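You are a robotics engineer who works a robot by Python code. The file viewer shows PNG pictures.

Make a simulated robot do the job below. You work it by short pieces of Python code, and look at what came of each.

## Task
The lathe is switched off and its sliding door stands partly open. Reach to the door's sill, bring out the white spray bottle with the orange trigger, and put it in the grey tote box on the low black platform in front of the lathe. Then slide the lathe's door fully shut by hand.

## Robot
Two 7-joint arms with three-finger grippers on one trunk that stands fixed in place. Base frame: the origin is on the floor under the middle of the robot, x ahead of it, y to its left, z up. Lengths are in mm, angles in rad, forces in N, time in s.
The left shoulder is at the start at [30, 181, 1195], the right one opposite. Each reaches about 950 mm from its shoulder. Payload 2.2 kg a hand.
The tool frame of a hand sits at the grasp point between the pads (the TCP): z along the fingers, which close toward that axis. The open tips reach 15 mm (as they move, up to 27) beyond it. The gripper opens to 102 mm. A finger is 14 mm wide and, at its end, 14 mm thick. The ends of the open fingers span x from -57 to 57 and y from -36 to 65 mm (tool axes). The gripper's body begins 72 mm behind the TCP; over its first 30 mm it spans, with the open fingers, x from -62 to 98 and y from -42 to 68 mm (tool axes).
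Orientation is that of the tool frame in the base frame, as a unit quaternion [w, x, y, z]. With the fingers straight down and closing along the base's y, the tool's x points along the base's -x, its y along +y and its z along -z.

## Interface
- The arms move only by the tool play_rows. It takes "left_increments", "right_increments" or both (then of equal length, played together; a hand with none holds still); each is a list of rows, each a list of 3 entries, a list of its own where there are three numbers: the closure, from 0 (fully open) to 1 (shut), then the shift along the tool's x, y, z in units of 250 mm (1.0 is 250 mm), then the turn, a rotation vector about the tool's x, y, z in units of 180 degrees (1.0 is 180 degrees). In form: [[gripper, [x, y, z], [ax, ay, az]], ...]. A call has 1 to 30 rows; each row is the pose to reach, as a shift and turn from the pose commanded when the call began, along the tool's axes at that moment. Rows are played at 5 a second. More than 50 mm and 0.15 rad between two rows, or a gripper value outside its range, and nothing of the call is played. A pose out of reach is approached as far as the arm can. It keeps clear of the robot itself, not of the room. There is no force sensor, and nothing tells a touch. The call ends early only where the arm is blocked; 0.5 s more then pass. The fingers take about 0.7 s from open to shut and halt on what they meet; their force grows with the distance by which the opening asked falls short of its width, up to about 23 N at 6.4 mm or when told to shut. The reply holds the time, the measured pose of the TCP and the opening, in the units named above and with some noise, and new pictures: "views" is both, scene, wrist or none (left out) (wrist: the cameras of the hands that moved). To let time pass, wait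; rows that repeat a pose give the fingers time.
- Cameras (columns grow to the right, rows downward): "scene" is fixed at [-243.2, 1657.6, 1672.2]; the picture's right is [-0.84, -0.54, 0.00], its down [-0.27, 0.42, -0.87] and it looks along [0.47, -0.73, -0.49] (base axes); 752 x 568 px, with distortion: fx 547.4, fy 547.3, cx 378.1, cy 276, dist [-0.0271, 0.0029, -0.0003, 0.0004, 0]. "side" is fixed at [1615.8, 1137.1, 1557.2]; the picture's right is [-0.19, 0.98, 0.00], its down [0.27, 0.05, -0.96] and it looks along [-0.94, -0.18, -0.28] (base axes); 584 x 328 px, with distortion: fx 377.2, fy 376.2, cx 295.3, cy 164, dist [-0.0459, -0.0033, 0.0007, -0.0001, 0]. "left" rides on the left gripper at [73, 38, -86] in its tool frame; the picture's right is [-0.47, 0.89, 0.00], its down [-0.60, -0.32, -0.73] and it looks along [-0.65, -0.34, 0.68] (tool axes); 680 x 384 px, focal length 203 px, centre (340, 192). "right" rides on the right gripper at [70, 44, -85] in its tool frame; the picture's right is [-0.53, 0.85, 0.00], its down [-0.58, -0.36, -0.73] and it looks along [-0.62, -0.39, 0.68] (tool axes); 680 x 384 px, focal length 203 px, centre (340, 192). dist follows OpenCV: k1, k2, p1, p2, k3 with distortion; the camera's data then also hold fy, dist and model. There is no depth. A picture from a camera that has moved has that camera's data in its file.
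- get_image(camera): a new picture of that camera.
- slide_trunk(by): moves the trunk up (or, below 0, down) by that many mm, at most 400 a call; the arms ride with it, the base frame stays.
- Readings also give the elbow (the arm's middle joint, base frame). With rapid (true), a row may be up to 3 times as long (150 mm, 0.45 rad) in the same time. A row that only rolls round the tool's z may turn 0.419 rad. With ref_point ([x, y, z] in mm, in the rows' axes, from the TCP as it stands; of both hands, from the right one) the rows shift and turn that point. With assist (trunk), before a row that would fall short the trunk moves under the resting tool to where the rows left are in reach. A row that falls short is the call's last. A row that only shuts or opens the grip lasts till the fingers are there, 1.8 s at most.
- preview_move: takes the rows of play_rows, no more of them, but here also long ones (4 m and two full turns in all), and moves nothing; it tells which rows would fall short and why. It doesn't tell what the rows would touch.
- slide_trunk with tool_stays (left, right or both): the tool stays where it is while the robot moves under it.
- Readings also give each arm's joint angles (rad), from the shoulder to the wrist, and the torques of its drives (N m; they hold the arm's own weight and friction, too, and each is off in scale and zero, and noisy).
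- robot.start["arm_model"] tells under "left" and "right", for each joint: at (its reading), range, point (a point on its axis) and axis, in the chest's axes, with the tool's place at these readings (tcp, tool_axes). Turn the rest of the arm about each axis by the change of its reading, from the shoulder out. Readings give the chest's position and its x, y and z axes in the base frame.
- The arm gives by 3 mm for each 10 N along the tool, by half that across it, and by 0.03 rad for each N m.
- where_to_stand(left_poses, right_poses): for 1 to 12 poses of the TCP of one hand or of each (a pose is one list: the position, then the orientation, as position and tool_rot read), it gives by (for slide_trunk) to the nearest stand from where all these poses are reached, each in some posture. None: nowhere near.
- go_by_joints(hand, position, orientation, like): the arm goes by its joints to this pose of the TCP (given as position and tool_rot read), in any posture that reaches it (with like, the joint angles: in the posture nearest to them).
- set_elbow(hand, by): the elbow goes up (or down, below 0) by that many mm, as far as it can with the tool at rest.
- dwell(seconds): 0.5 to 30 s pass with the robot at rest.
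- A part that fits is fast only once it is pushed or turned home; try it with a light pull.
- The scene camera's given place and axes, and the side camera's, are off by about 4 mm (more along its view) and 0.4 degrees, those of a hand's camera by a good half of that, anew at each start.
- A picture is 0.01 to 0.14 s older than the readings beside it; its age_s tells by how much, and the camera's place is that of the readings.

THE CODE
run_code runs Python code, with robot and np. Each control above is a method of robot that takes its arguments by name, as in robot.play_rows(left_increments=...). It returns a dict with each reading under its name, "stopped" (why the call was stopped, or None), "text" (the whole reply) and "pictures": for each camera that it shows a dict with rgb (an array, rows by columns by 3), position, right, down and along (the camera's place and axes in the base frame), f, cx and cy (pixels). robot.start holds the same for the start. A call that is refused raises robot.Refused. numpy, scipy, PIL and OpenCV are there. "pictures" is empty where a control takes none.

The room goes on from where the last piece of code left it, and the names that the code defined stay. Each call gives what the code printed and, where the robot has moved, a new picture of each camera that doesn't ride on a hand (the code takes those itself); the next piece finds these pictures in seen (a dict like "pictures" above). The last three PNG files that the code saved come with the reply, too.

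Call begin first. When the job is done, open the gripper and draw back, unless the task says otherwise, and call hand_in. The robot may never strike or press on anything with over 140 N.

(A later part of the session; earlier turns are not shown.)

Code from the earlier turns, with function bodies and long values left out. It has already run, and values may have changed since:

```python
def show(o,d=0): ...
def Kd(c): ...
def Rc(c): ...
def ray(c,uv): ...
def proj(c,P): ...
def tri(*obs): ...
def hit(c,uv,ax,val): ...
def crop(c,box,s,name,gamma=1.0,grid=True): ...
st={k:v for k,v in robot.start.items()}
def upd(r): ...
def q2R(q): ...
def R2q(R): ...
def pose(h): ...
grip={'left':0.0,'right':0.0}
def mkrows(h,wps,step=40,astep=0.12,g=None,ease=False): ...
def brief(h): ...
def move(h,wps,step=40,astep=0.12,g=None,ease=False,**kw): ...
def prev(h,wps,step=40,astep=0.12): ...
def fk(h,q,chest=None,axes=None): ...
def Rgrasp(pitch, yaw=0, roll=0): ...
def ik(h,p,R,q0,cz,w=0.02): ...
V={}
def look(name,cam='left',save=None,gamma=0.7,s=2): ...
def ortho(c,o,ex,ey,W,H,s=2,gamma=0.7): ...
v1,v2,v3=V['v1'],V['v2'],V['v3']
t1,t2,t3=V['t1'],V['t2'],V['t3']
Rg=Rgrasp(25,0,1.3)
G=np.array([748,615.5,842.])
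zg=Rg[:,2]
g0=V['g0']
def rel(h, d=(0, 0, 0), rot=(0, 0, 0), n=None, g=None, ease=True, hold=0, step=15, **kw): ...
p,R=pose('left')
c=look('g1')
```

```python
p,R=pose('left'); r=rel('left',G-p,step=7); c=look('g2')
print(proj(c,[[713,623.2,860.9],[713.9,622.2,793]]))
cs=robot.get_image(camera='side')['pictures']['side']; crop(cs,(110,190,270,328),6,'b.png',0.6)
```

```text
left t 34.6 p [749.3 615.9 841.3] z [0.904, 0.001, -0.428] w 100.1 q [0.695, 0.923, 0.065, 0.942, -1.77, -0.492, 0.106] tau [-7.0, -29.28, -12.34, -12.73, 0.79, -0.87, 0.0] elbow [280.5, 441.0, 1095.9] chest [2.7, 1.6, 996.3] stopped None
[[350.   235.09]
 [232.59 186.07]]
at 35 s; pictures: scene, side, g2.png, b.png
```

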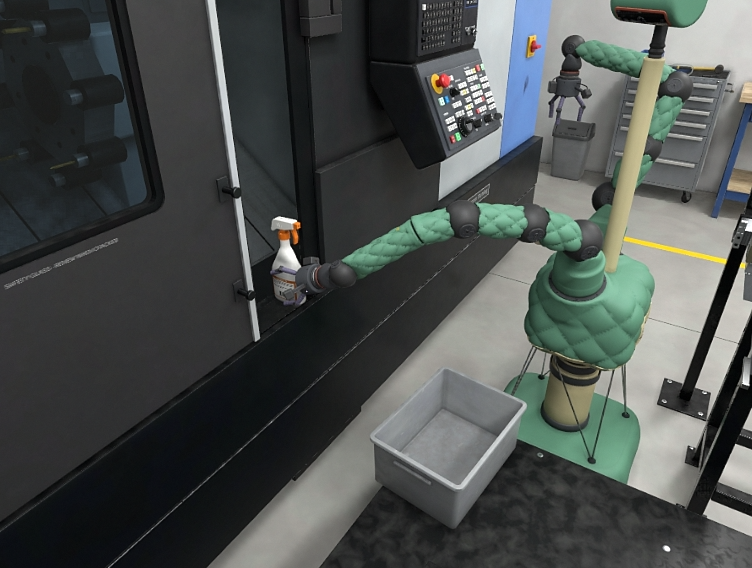

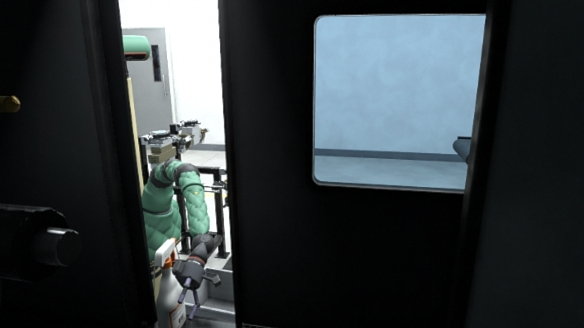

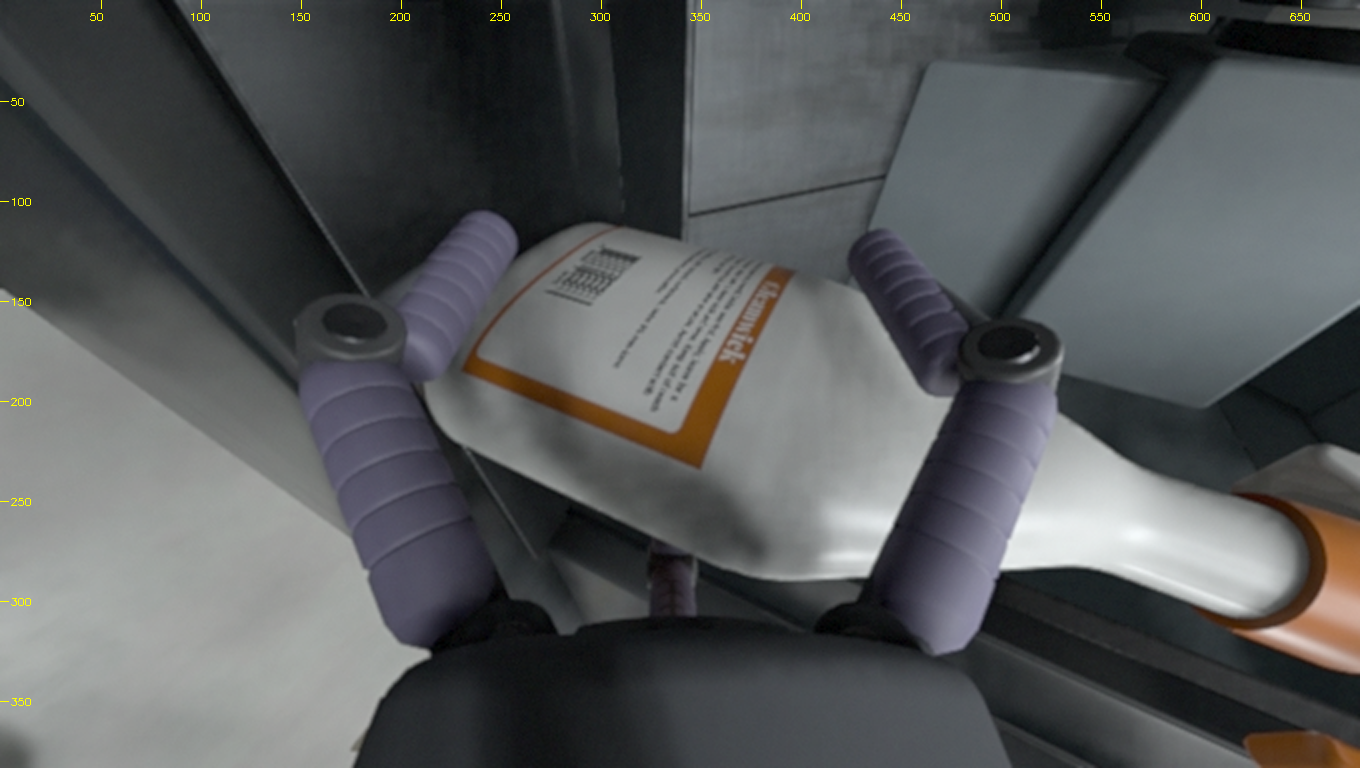

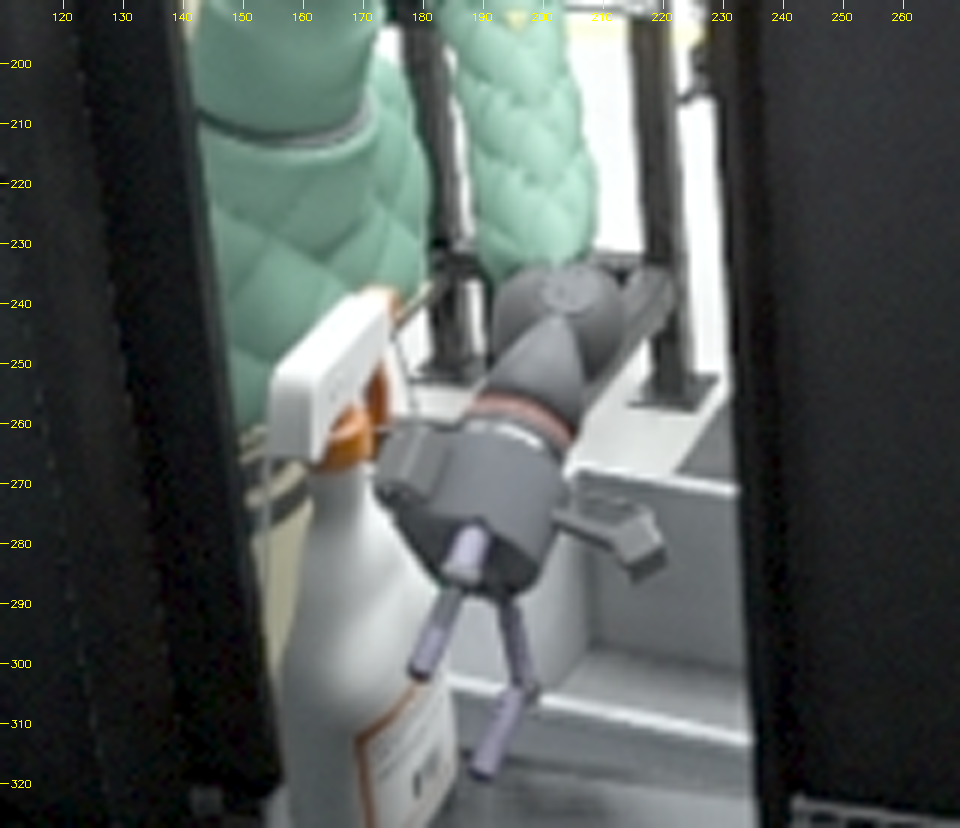

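```python
Z=[0.,0.,0.]
def setgrip(h,gs):
    r=upd(robot.play_rows(**{h+'_increments':[[float(g),Z,Z] for g in gs]})); grip[h]=gs[-1]; brief(h); return r
setgrip('left',[0.06,0.12,0.17,0.22,0.27,0.33,0.5,1.0,1.0]); c=look('g3')
print(proj(c,[[713,623.2,860.9],[713.9,622.2,793]]))
cs=robot.get_image(camera='side')['pictures']['side']; crop(cs,(110,190,270,328),6,'b.png',0.6)
```

```text
left t 37.9 p [749.6 615.4 841.7] z [0.903, 0.0, -0.429] w 77.8 q [0.695, 0.927, 0.061, 0.942, -1.777, -0.497, 0.12] tau [-6.21, -29.16, -11.79, -10.81, 0.41, -0.49, -0.24] elbow [280.5, 441.0, 1095.9] chest [2.8, 1.5, 996.3] stopped None
[[347.54 233.28]
 [229.66 183.15]]
at 38 s; pictures: scene, side, g3.png, b.png
```

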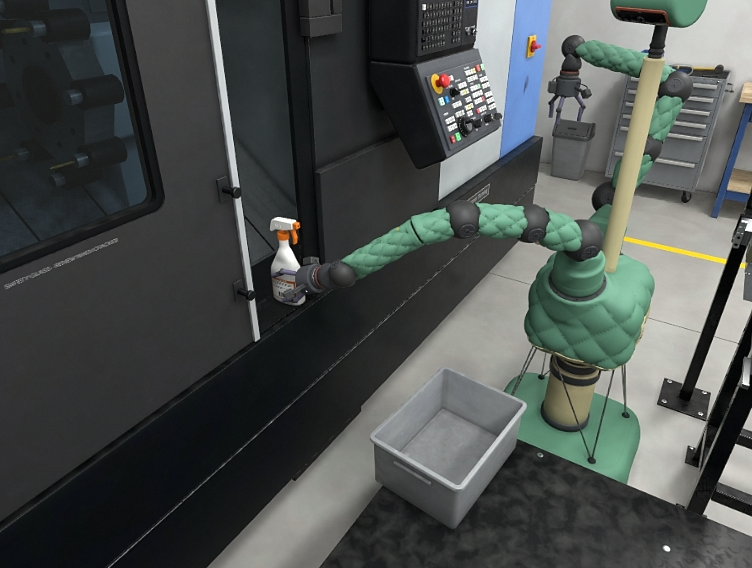

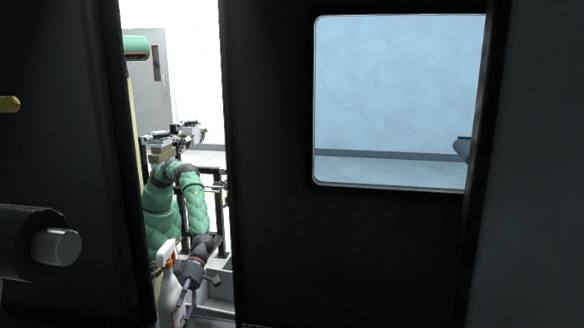

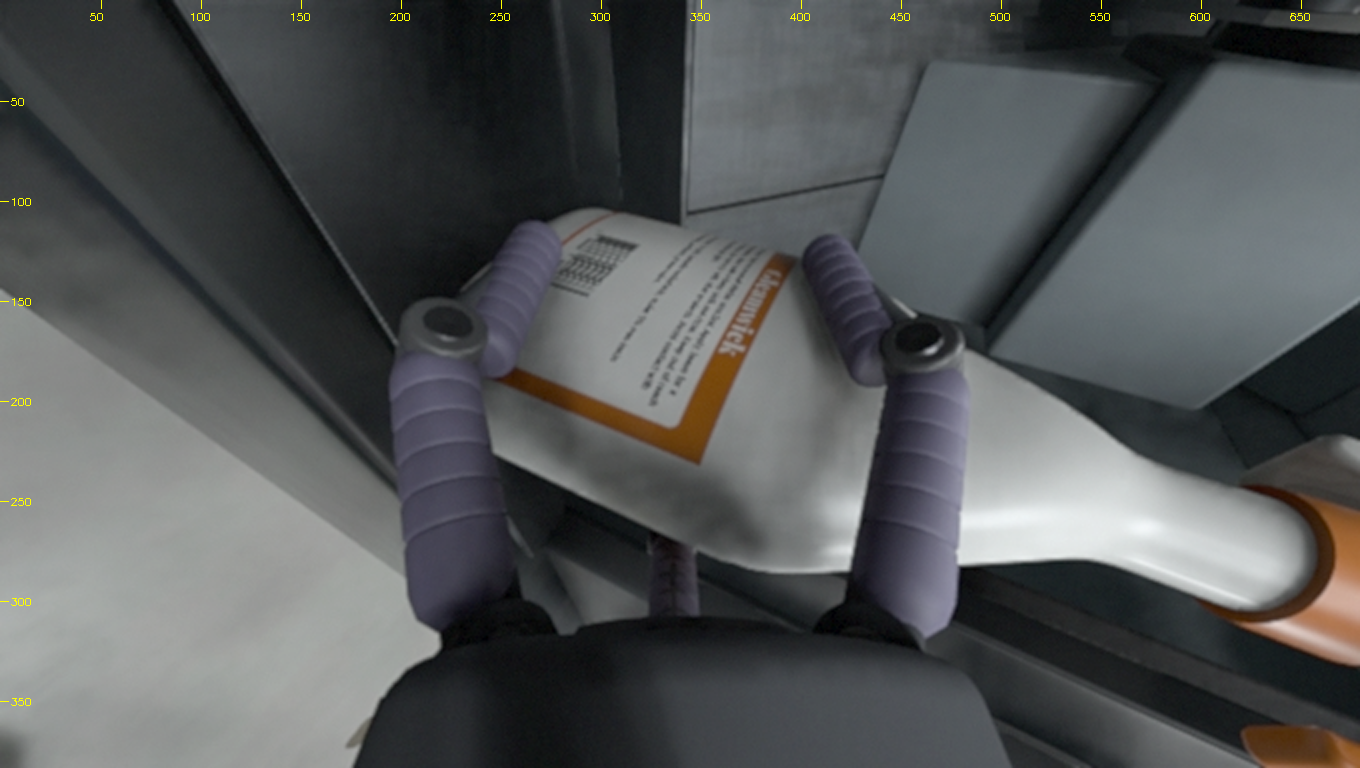

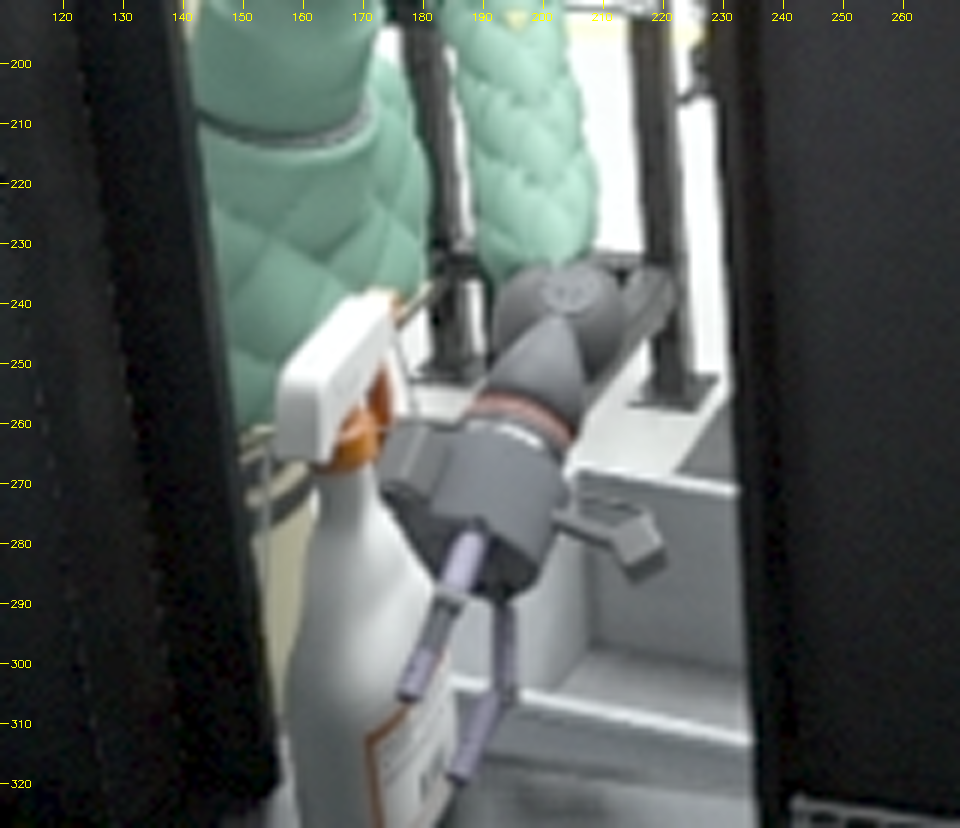

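```python
r=rel('left',(0,5,40),step=7); c=look('g4')
cs=robot.get_image(camera='scene')['pictures']['scene']; crop(cs,(230,170,370,330),6,'b.png',0.6)
```

```text
left t 40.1 p [748.5 621.2 882.4] z [0.903, -0.001, -0.431] w 77.6 q [0.684, 0.888, 0.016, 0.963, -1.892, -0.503, 0.248] tau [-8.86, -36.66, -16.12, -16.65, 1.61, -1.27, 0.2] elbow [274.4, 439.3, 1120.2] chest [2.6, 2.1, 994.5] stopped None
at 40 s; pictures: scene, side, g4.png, b.png
```

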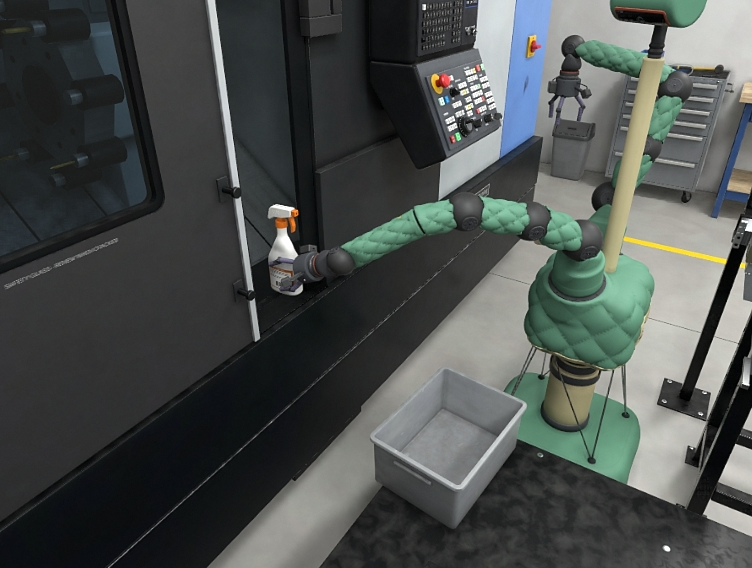

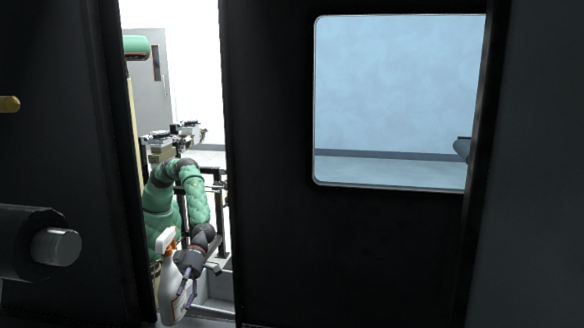

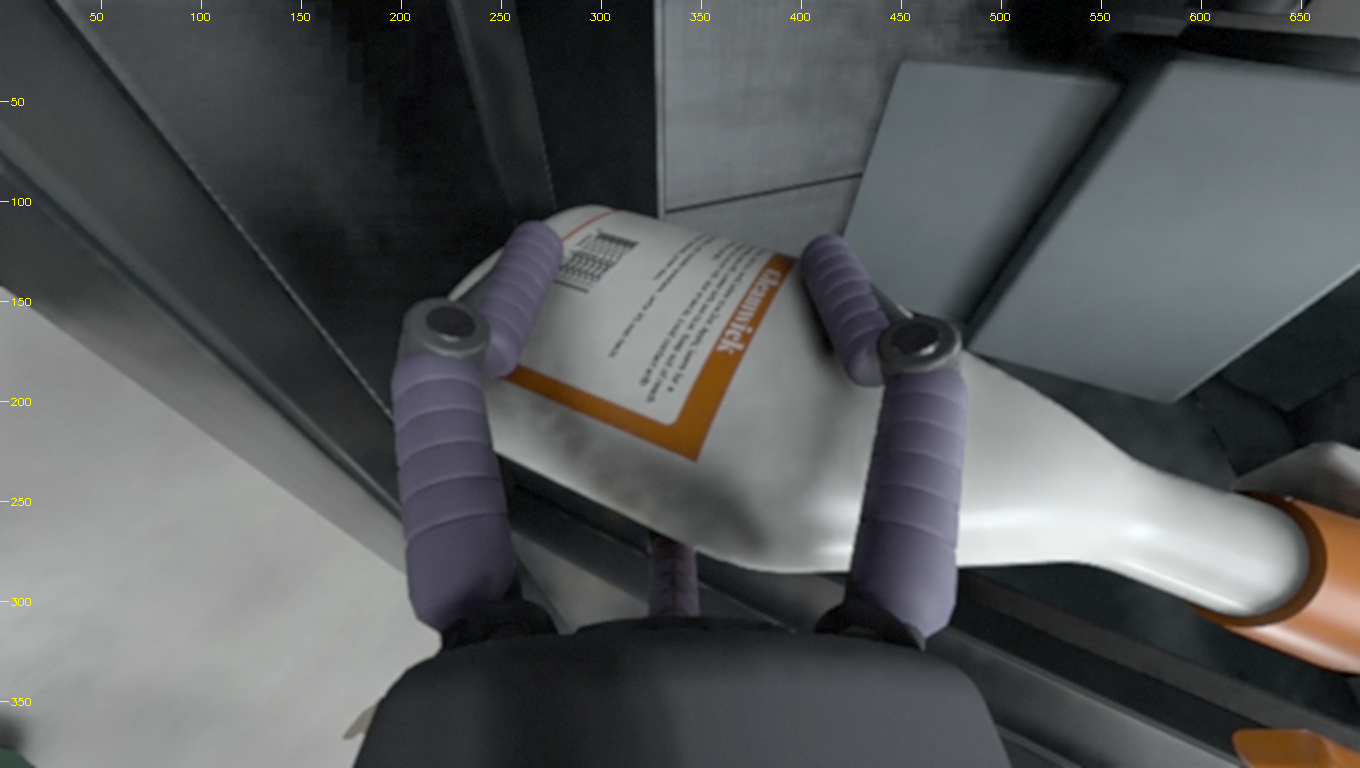

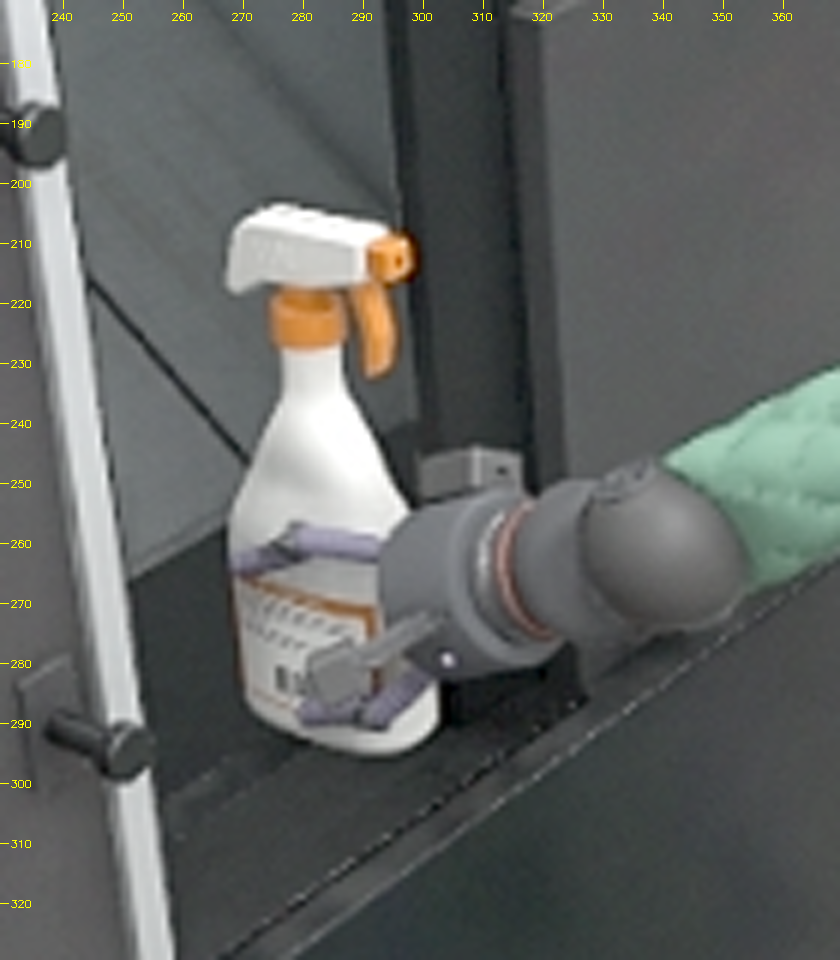

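```python
r=rel('left',(-270,5,25),n=22); c=look('g5')
```

```text
left t 44.9 p [478.1 623.7 906.2] z [0.903, 0.001, -0.429] w 77.6 q [1.044, 0.22, 0.311, 1.635, -1.578, -0.784, -0.33] tau [-4.23, -27.54, -13.24, -12.72, 1.53, -3.52, 0.17] elbow [114.4, 430.2, 1251.9] chest [1.4, 1.5, 995.3] stopped None
at 45 s; pictures: scene, side, g5.png
```

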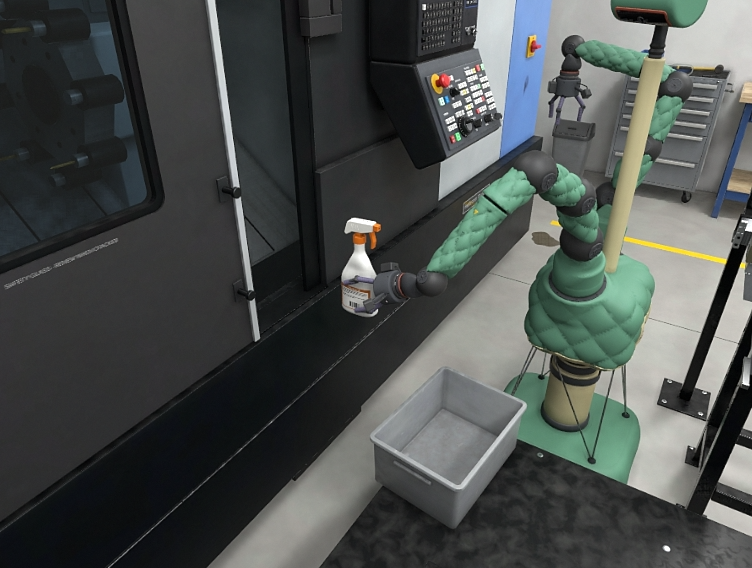

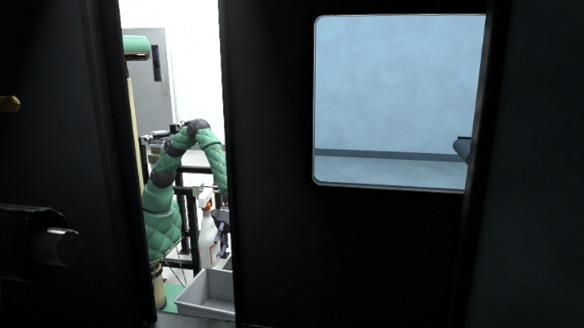

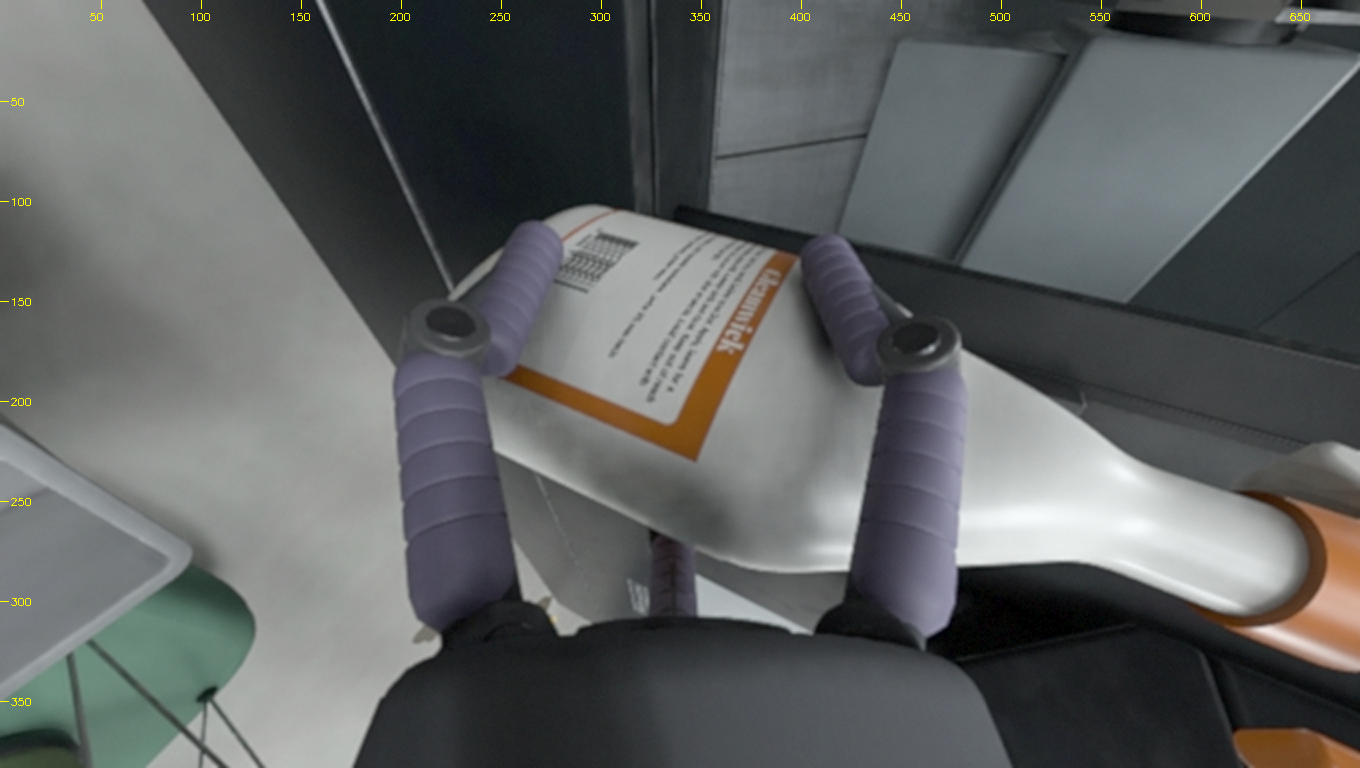

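```python
p,R=pose('left')
r=rel('left',np.array([360,640,810])-p,(0,0,45),n=16)
p,R=pose('left')
r=rel('left',np.array([232,660,680])-p,(0,0,39),n=16); c=look('g6')
cs=robot.get_image(camera='scene')['pictures']['scene']; crop(cs,(350,290,550,540),4,'b.png',0.8)
```

```text
left t 49.3 p [360.3 642.8 809.8] z [0.638, 0.639, -0.429] w 77.6 q [1.058, 0.016, 0.728, 1.843, -0.255, -0.846, -1.183] tau [-3.7, -22.03, -12.02, -10.04, -0.36, -4.69, 0.13] elbow [107.3, 413.5, 1229.4] chest [1.5, 1.4, 994.1] stopped None
left t 52.9 p [232.7 659.5 680.6] z [0.097, 0.896, -0.433] w 77.6 q [1.073, 0.291, 0.901, 1.663, 0.428, -1.211, -1.222] tau [-3.41, -24.19, -10.32, -5.05, -0.52, -4.47, 0.2] elbow [146.1, 451.4, 1121.2] chest [1.4, 1.5, 994.1] stopped None
at 53 s; pictures: scene, side, g6.png, b.png
```

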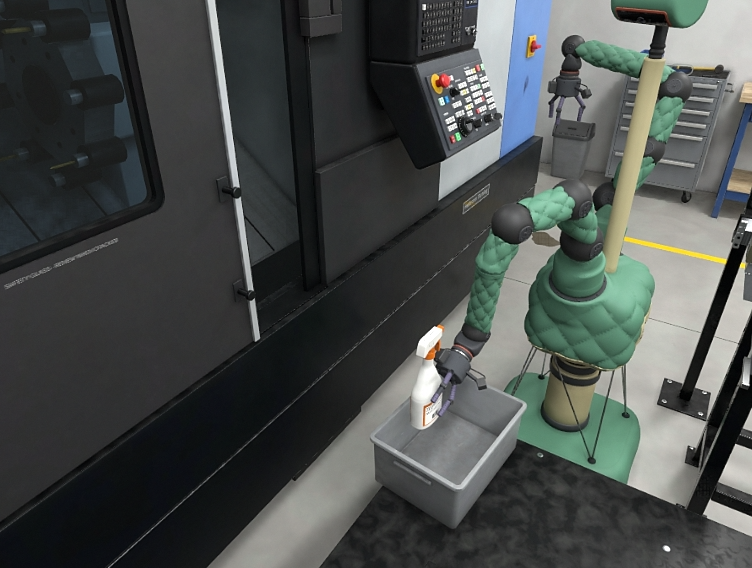

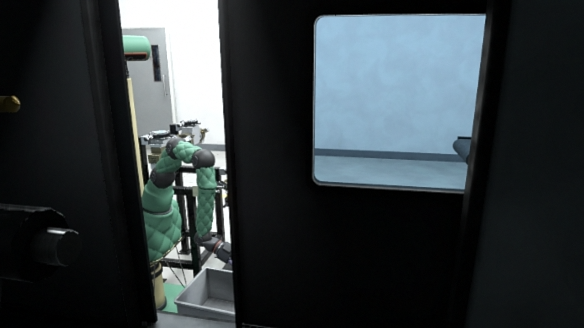

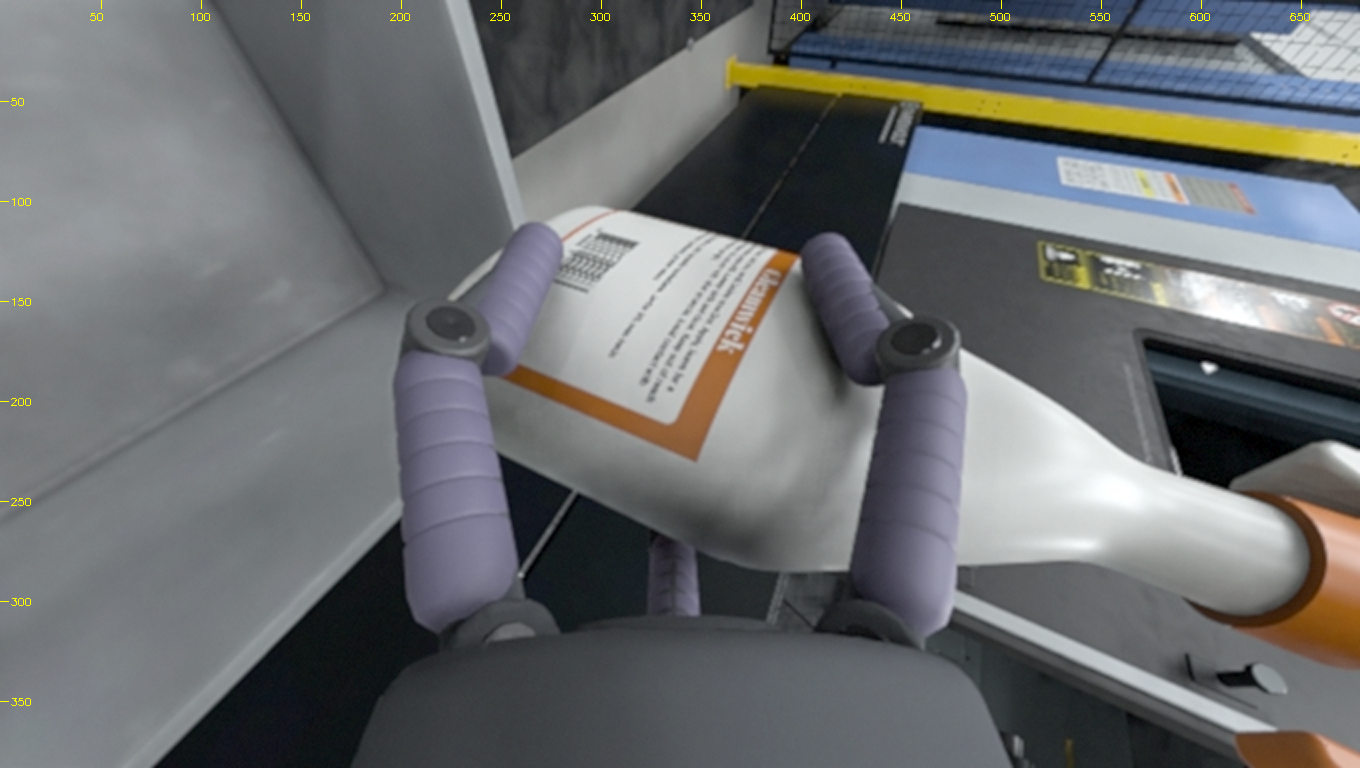

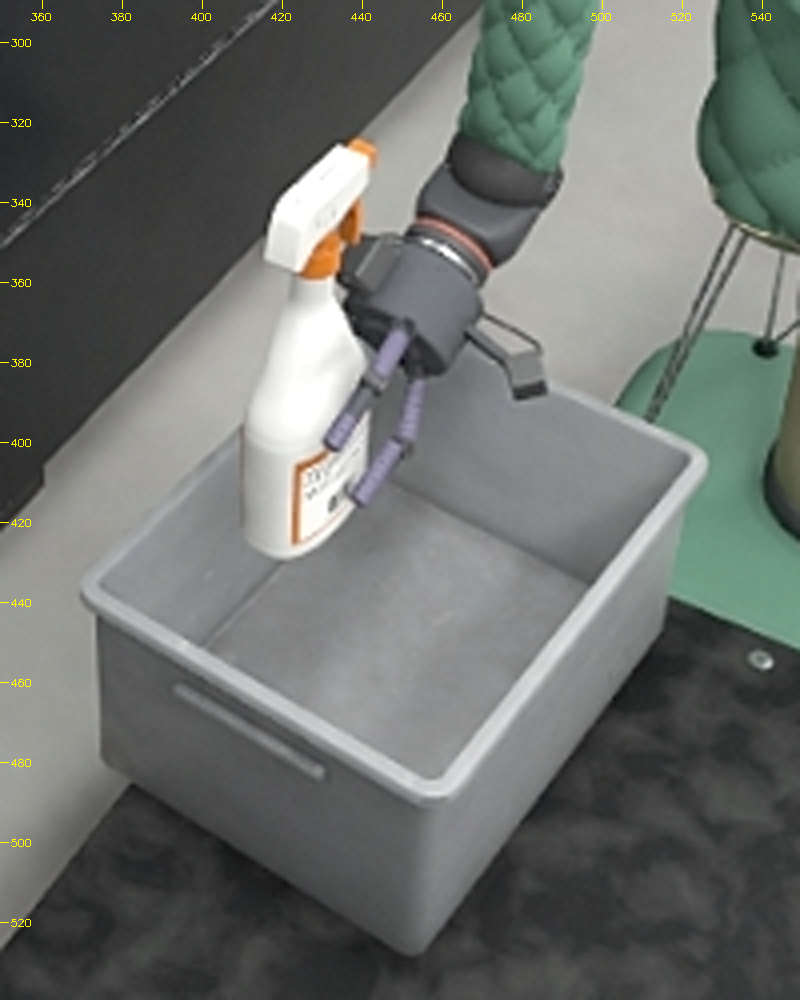

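```python
r=rel('left',(0,-2,-205),n=20); c=look('g7')
cs=robot.get_image(camera='scene')['pictures']['scene']; crop(cs,(350,290,550,540),4,'b.png',0.8)
print(fk('left',st['left_joint angles'])[0].round())
```

```text
left t 57.2 p [231.6 658.5 475.6] z [0.095, 0.9, -0.425] w 77.6 q [1.152, 0.955, 0.86, 1.108, 0.339, -1.274, -1.178] tau [-3.14, -24.92, -7.6, -5.15, -0.44, -4.75, 0.1] elbow [162.9, 469.2, 919.3] chest [1.4, 1.6, 994.1] stopped None
[[  28.  123.  838.]
 [  28.  181.  995.]
 [  90.  349. 1049.]
 [ 161.  469.  918.]
 [ 186.  487.  805.]
 [ 207.  452.  574.]
 [ 213.  515.  544.]
 [ 228.  658.  477.]]
at 57 s; pictures: scene, side, g7.png, b.png
```

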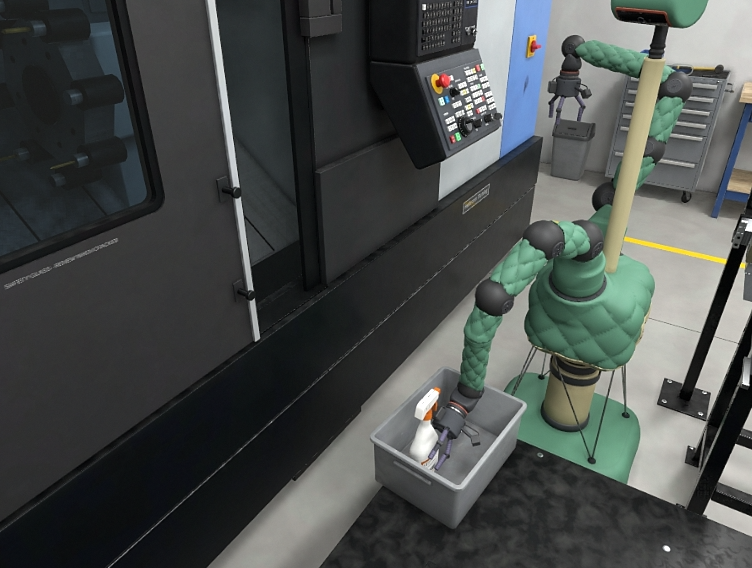

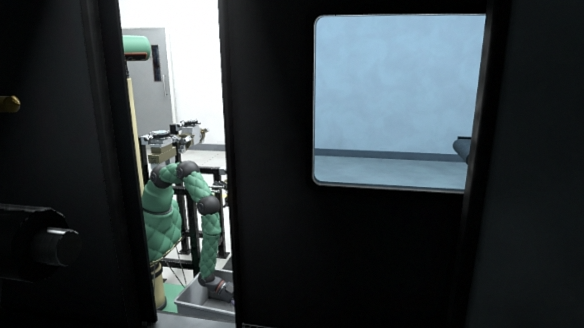

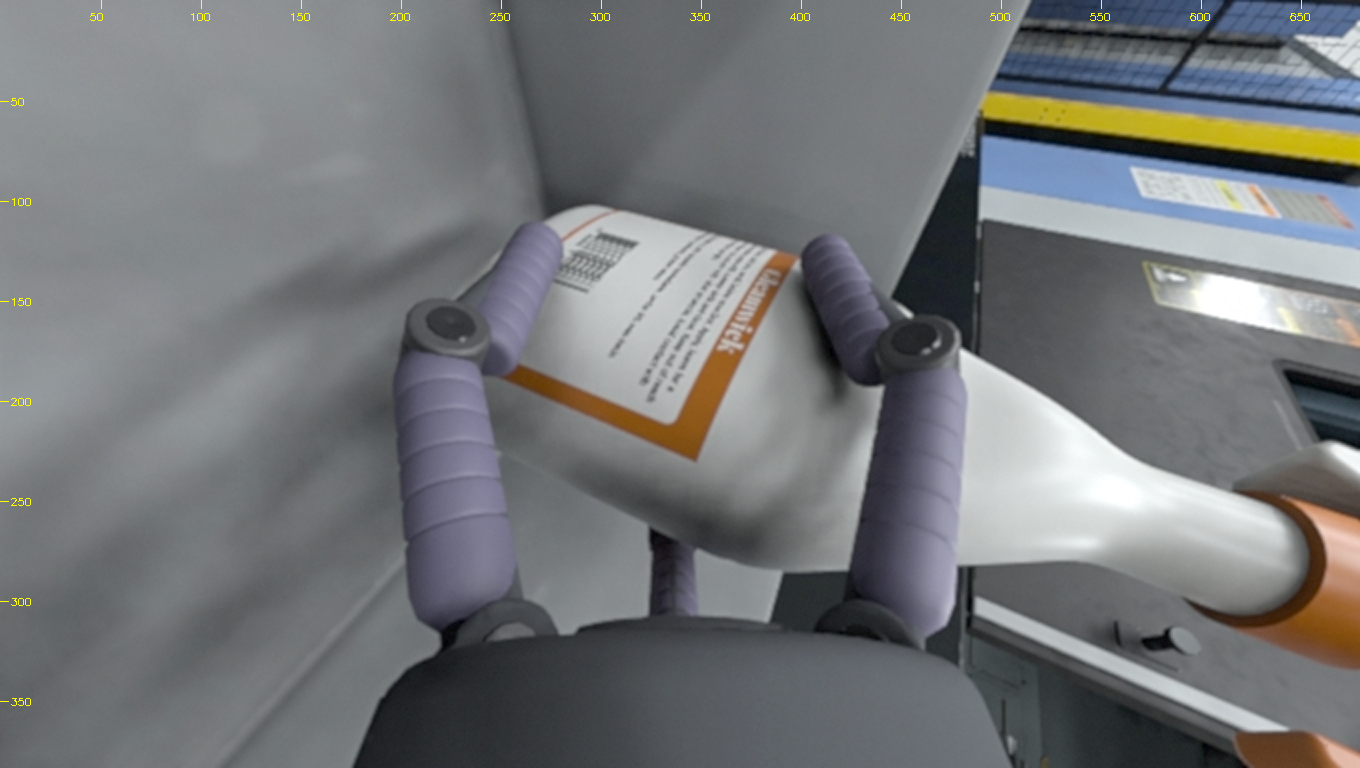

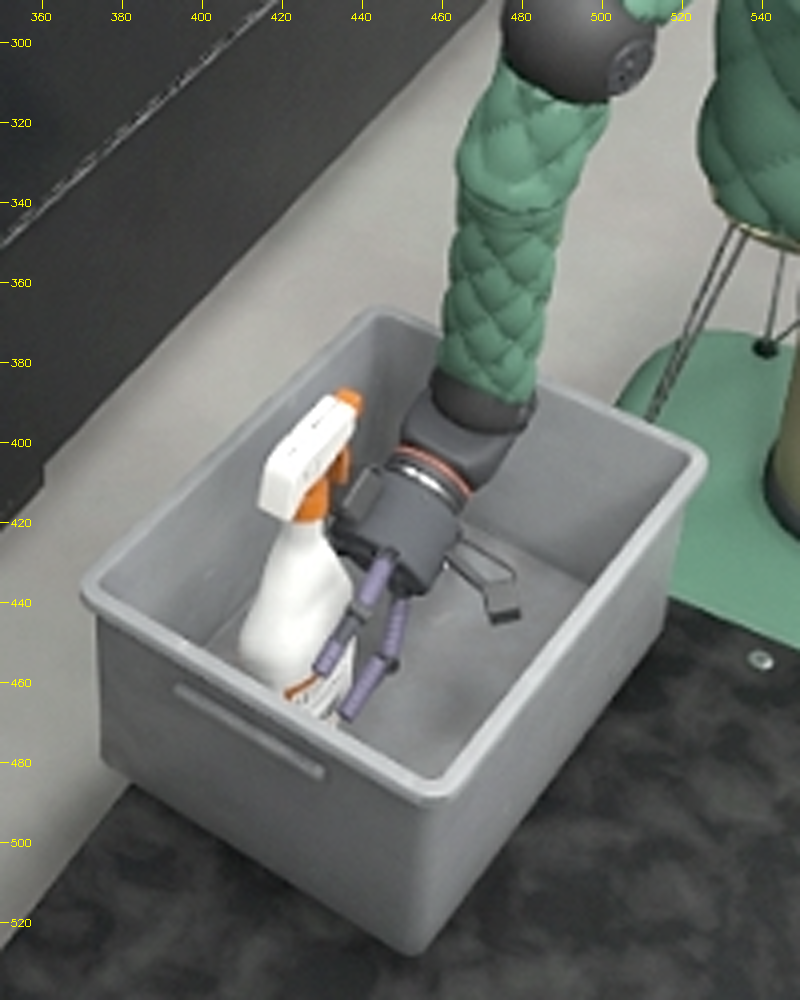

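```python
g7=V['g7'];g6=V['g6']
for z in (350,360,370):
    print(z,[hit(c,uv,2,z).round(1) for c,uv in [(g7,(253,5)),(g7,(271,90)),(g7,(112,380)),(g6,(192,144)),(t2,(302,135.5)),(t2,(288,5))]])
r=rel('left',(0,0,-25),n=5)
base=st['left_joint torques'][5]
for i in range(10):
    r=rel('left',(0,0,-3.5),n=2)
    if st['left_joint torques'][5]>-3.3 or st['stopped']: break
c=look('g8')
```

```text
350 [array([175.6, 761. , 350. ]), array([240.8, 753.2, 350. ]), array([351.3, 494.4, 350. ]), array([366.3, 732.6, 350. ]), array([370.2, 734.8, 350. ]), array([136.2, 755.3, 350. ])]
360 [array([173.4, 750.4, 360. ]), array([234.5, 743.1, 360. ]), array([338. , 500.5, 360. ]), array([360.2, 728.7, 360. ]), array([362.9, 730.1, 360. ]), array([134.8, 750.2, 360. ])]
370 [array([171.2, 739.7, 370. ]), array([228.1, 732.9, 370. ]), array([324.8, 506.6, 370. ]), array([354. , 724.9, 370. ]), array([355.6, 725.5, 370. ]), array([133.4, 745.1, 370. ])]
left t 58.5 p [231.3 658.5 449.6] z [0.093, 0.9, -0.425] w 77.6 q [1.155, 1.044, 0.831, 1.035, 0.335, -1.262, -1.182] tau [-3.11, -25.07, -7.91, -5.0, -0.48, -4.5, 0.14] elbow [164.1, 466.1, 893.8] chest [1.5, 1.6, 994.0] stopped None
left t 59.4 p [232.1 658.5 447.2] z [0.094, 0.899, -0.427] w 77.6 q [1.155, 1.056, 0.826, 1.025, 0.335, -1.257, -1.183] tau [-4.13, -24.92, -7.79, -5.29, -0.36, -4.75, 0.15] elbow [160.6, 464.3, 888.6] chest [1.5, 1.6, 994.1] stopped None
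left t 60.2 p [231.9 658.8 443.5] z [0.093, 0.9, -0.425] w 77.6 q [1.157, 1.07, 0.822, 1.014, 0.333, -1.257, -1.183] tau [-4.4, -25.33, -7.17, -4.88, -0.34, -4.6, 0.13] elbow [162.2, 461.6, 884.5] chest [1.4, 1.6, 994.1] stopped None
left t 61.2 p [233.5 658.7 439. ] z [0.095, 0.9, -0.425] w 77.6 q [1.157, 1.084, 0.817, 1.004, 0.333, -1.255, -1.183] tau [-3.55, -25.43, -7.05, -5.02, -0.41, -4.53, 0.09] elbow [163.3, 463.3, 881.9] chest [1.5, 1.6, 994.1] stopped None
left t 62.1 p [232.8 657.2 435.7] z [0.094, 0.899, -0.427] w 77.6 q [1.157, 1.096, 0.812, 0.993, 0.335, -1.253, -1.185] tau [-3.77, -25.11, -7.41, -5.01, -0.45, -4.55, 0.14] elbow [163.8, 459.4, 878.9] chest [1.5, 1.6, 994.1] stopped None
left t 62.8 p [232.4 659.3 432. ] z [0.095, 0.9, -0.425] w 77.6 q [1.159, 1.112, 0.806, 0.981, 0.332, -1.25, -1.185] tau [-3.64, -25.06, -7.37, -5.41, -0.53, -4.51, 0.25] elbow [159.7, 461.0, 875.8] chest [1.5, 1.7, 994.0] stopped None
left t 64.0 p [233.2 658.7 428.5] z [0.094, 0.899, -0.427] w 77.6 q [1.161, 1.127, 0.801, 0.969, 0.332, -1.246, -1.185] tau [-3.68, -25.73, -7.28, -5.24, -0.31, -4.55, 0.06] elbow [162.5, 460.2, 871.3] chest [1.5, 1.6, 994.1] stopped None
left t 64.8 p [233.8 659.1 425. ] z [0.095, 0.9, -0.425] w 77.6 q [1.161, 1.14, 0.794, 0.958, 0.332, -1.243, -1.187] tau [-3.49, -24.8, -7.45, -5.29, -0.53, -4.74, 0.2] elbow [161.5, 458.9, 868.4] chest [1.4, 1.6, 994.0] stopped None
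left t 65.9 p [233.4 658.1 422.9] z [0.094, 0.899, -0.427] w 77.6 q [1.162, 1.152, 0.791, 0.948, 0.33, -1.241, -1.187] tau [-4.16, -24.88, -7.15, -5.67, -0.41, -4.81, 0.15] elbow [163.3, 457.2, 863.3] chest [1.5, 1.6, 994.0] stopped None
left t 66.5 p [233.1 658.4 422.4] z [0.096, 0.899, -0.428] w 77.6 q [1.164, 1.154, 0.789, 0.946, 0.325, -1.236, -1.183] tau [-2.74, -23.19, -5.82, -3.8, -0.49, -2.81, 0.03] elbow [160.6, 460.2, 866.8] chest [1.2, 1.0, 994.2] stopped None
at 66 s; pictures: scene, side, g8.png
```

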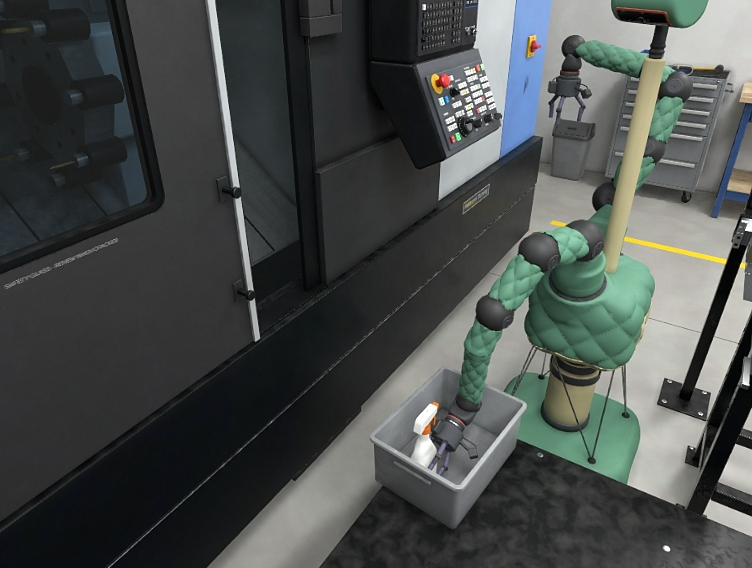

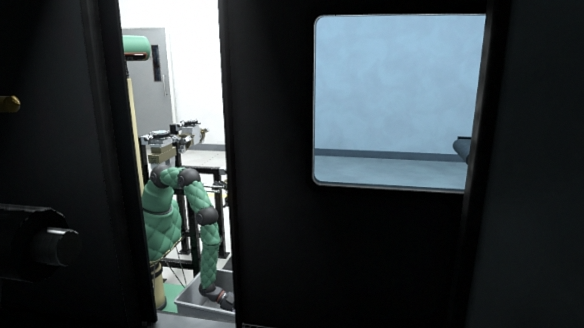

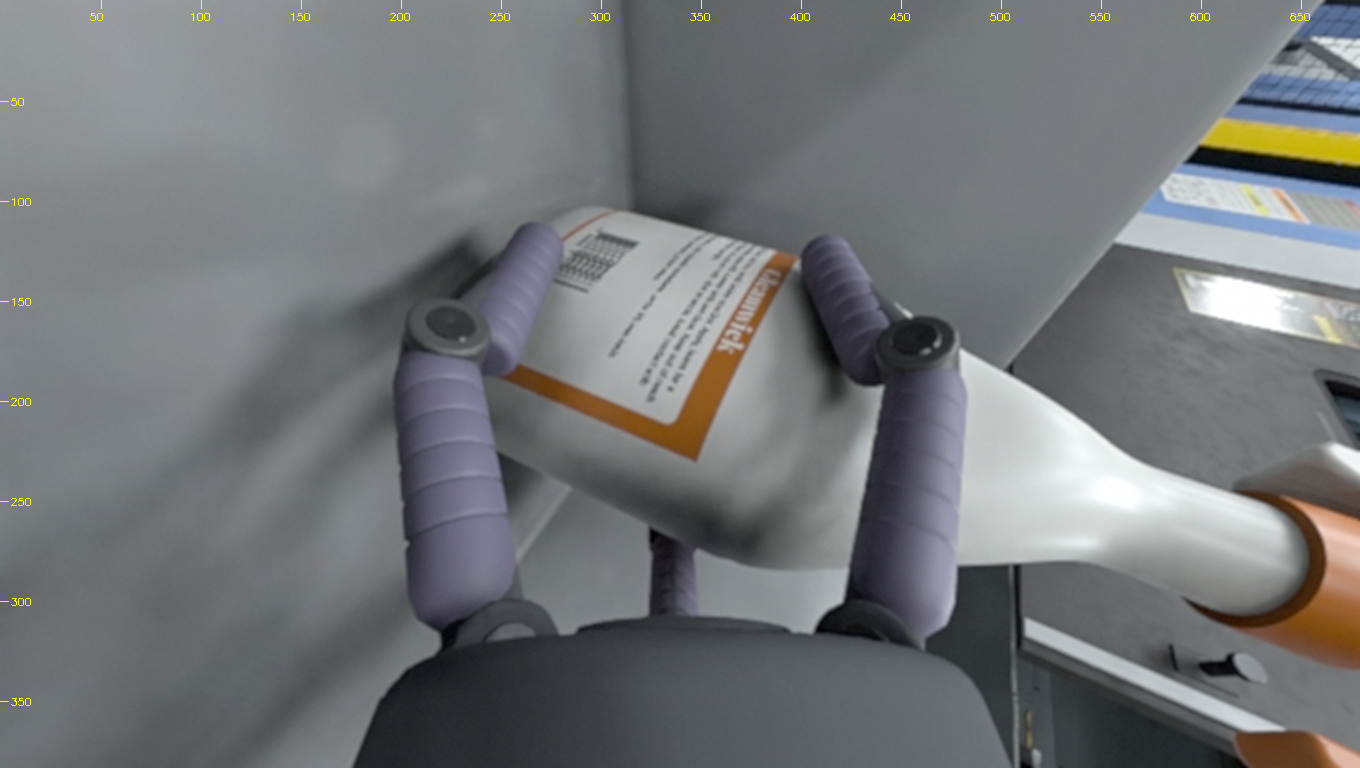

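```python
setgrip('left',[0.4,0.3,0.26,0.22,0.18,0.14,0.1,0.05,0.0,0.0]); c=look('g9')
cs=robot.get_image(camera='scene')['pictures']['scene']; crop(cs,(350,290,550,540),4,'b.png',0.8)
```

```text
left t 69.0 p [233.8 660.5 418.4] z [0.094, 0.896, -0.433] w 100.0 q [1.164, 1.162, 0.782, 0.939, 0.33, -1.229, -1.187] tau [-3.27, -21.36, -4.9, -2.33, -0.15, -2.05, 0.07] elbow [158.8, 456.9, 864.2] chest [1.2, 1.0, 994.1] stopped None
at 69 s; pictures: scene, side, g9.png, b.png
```

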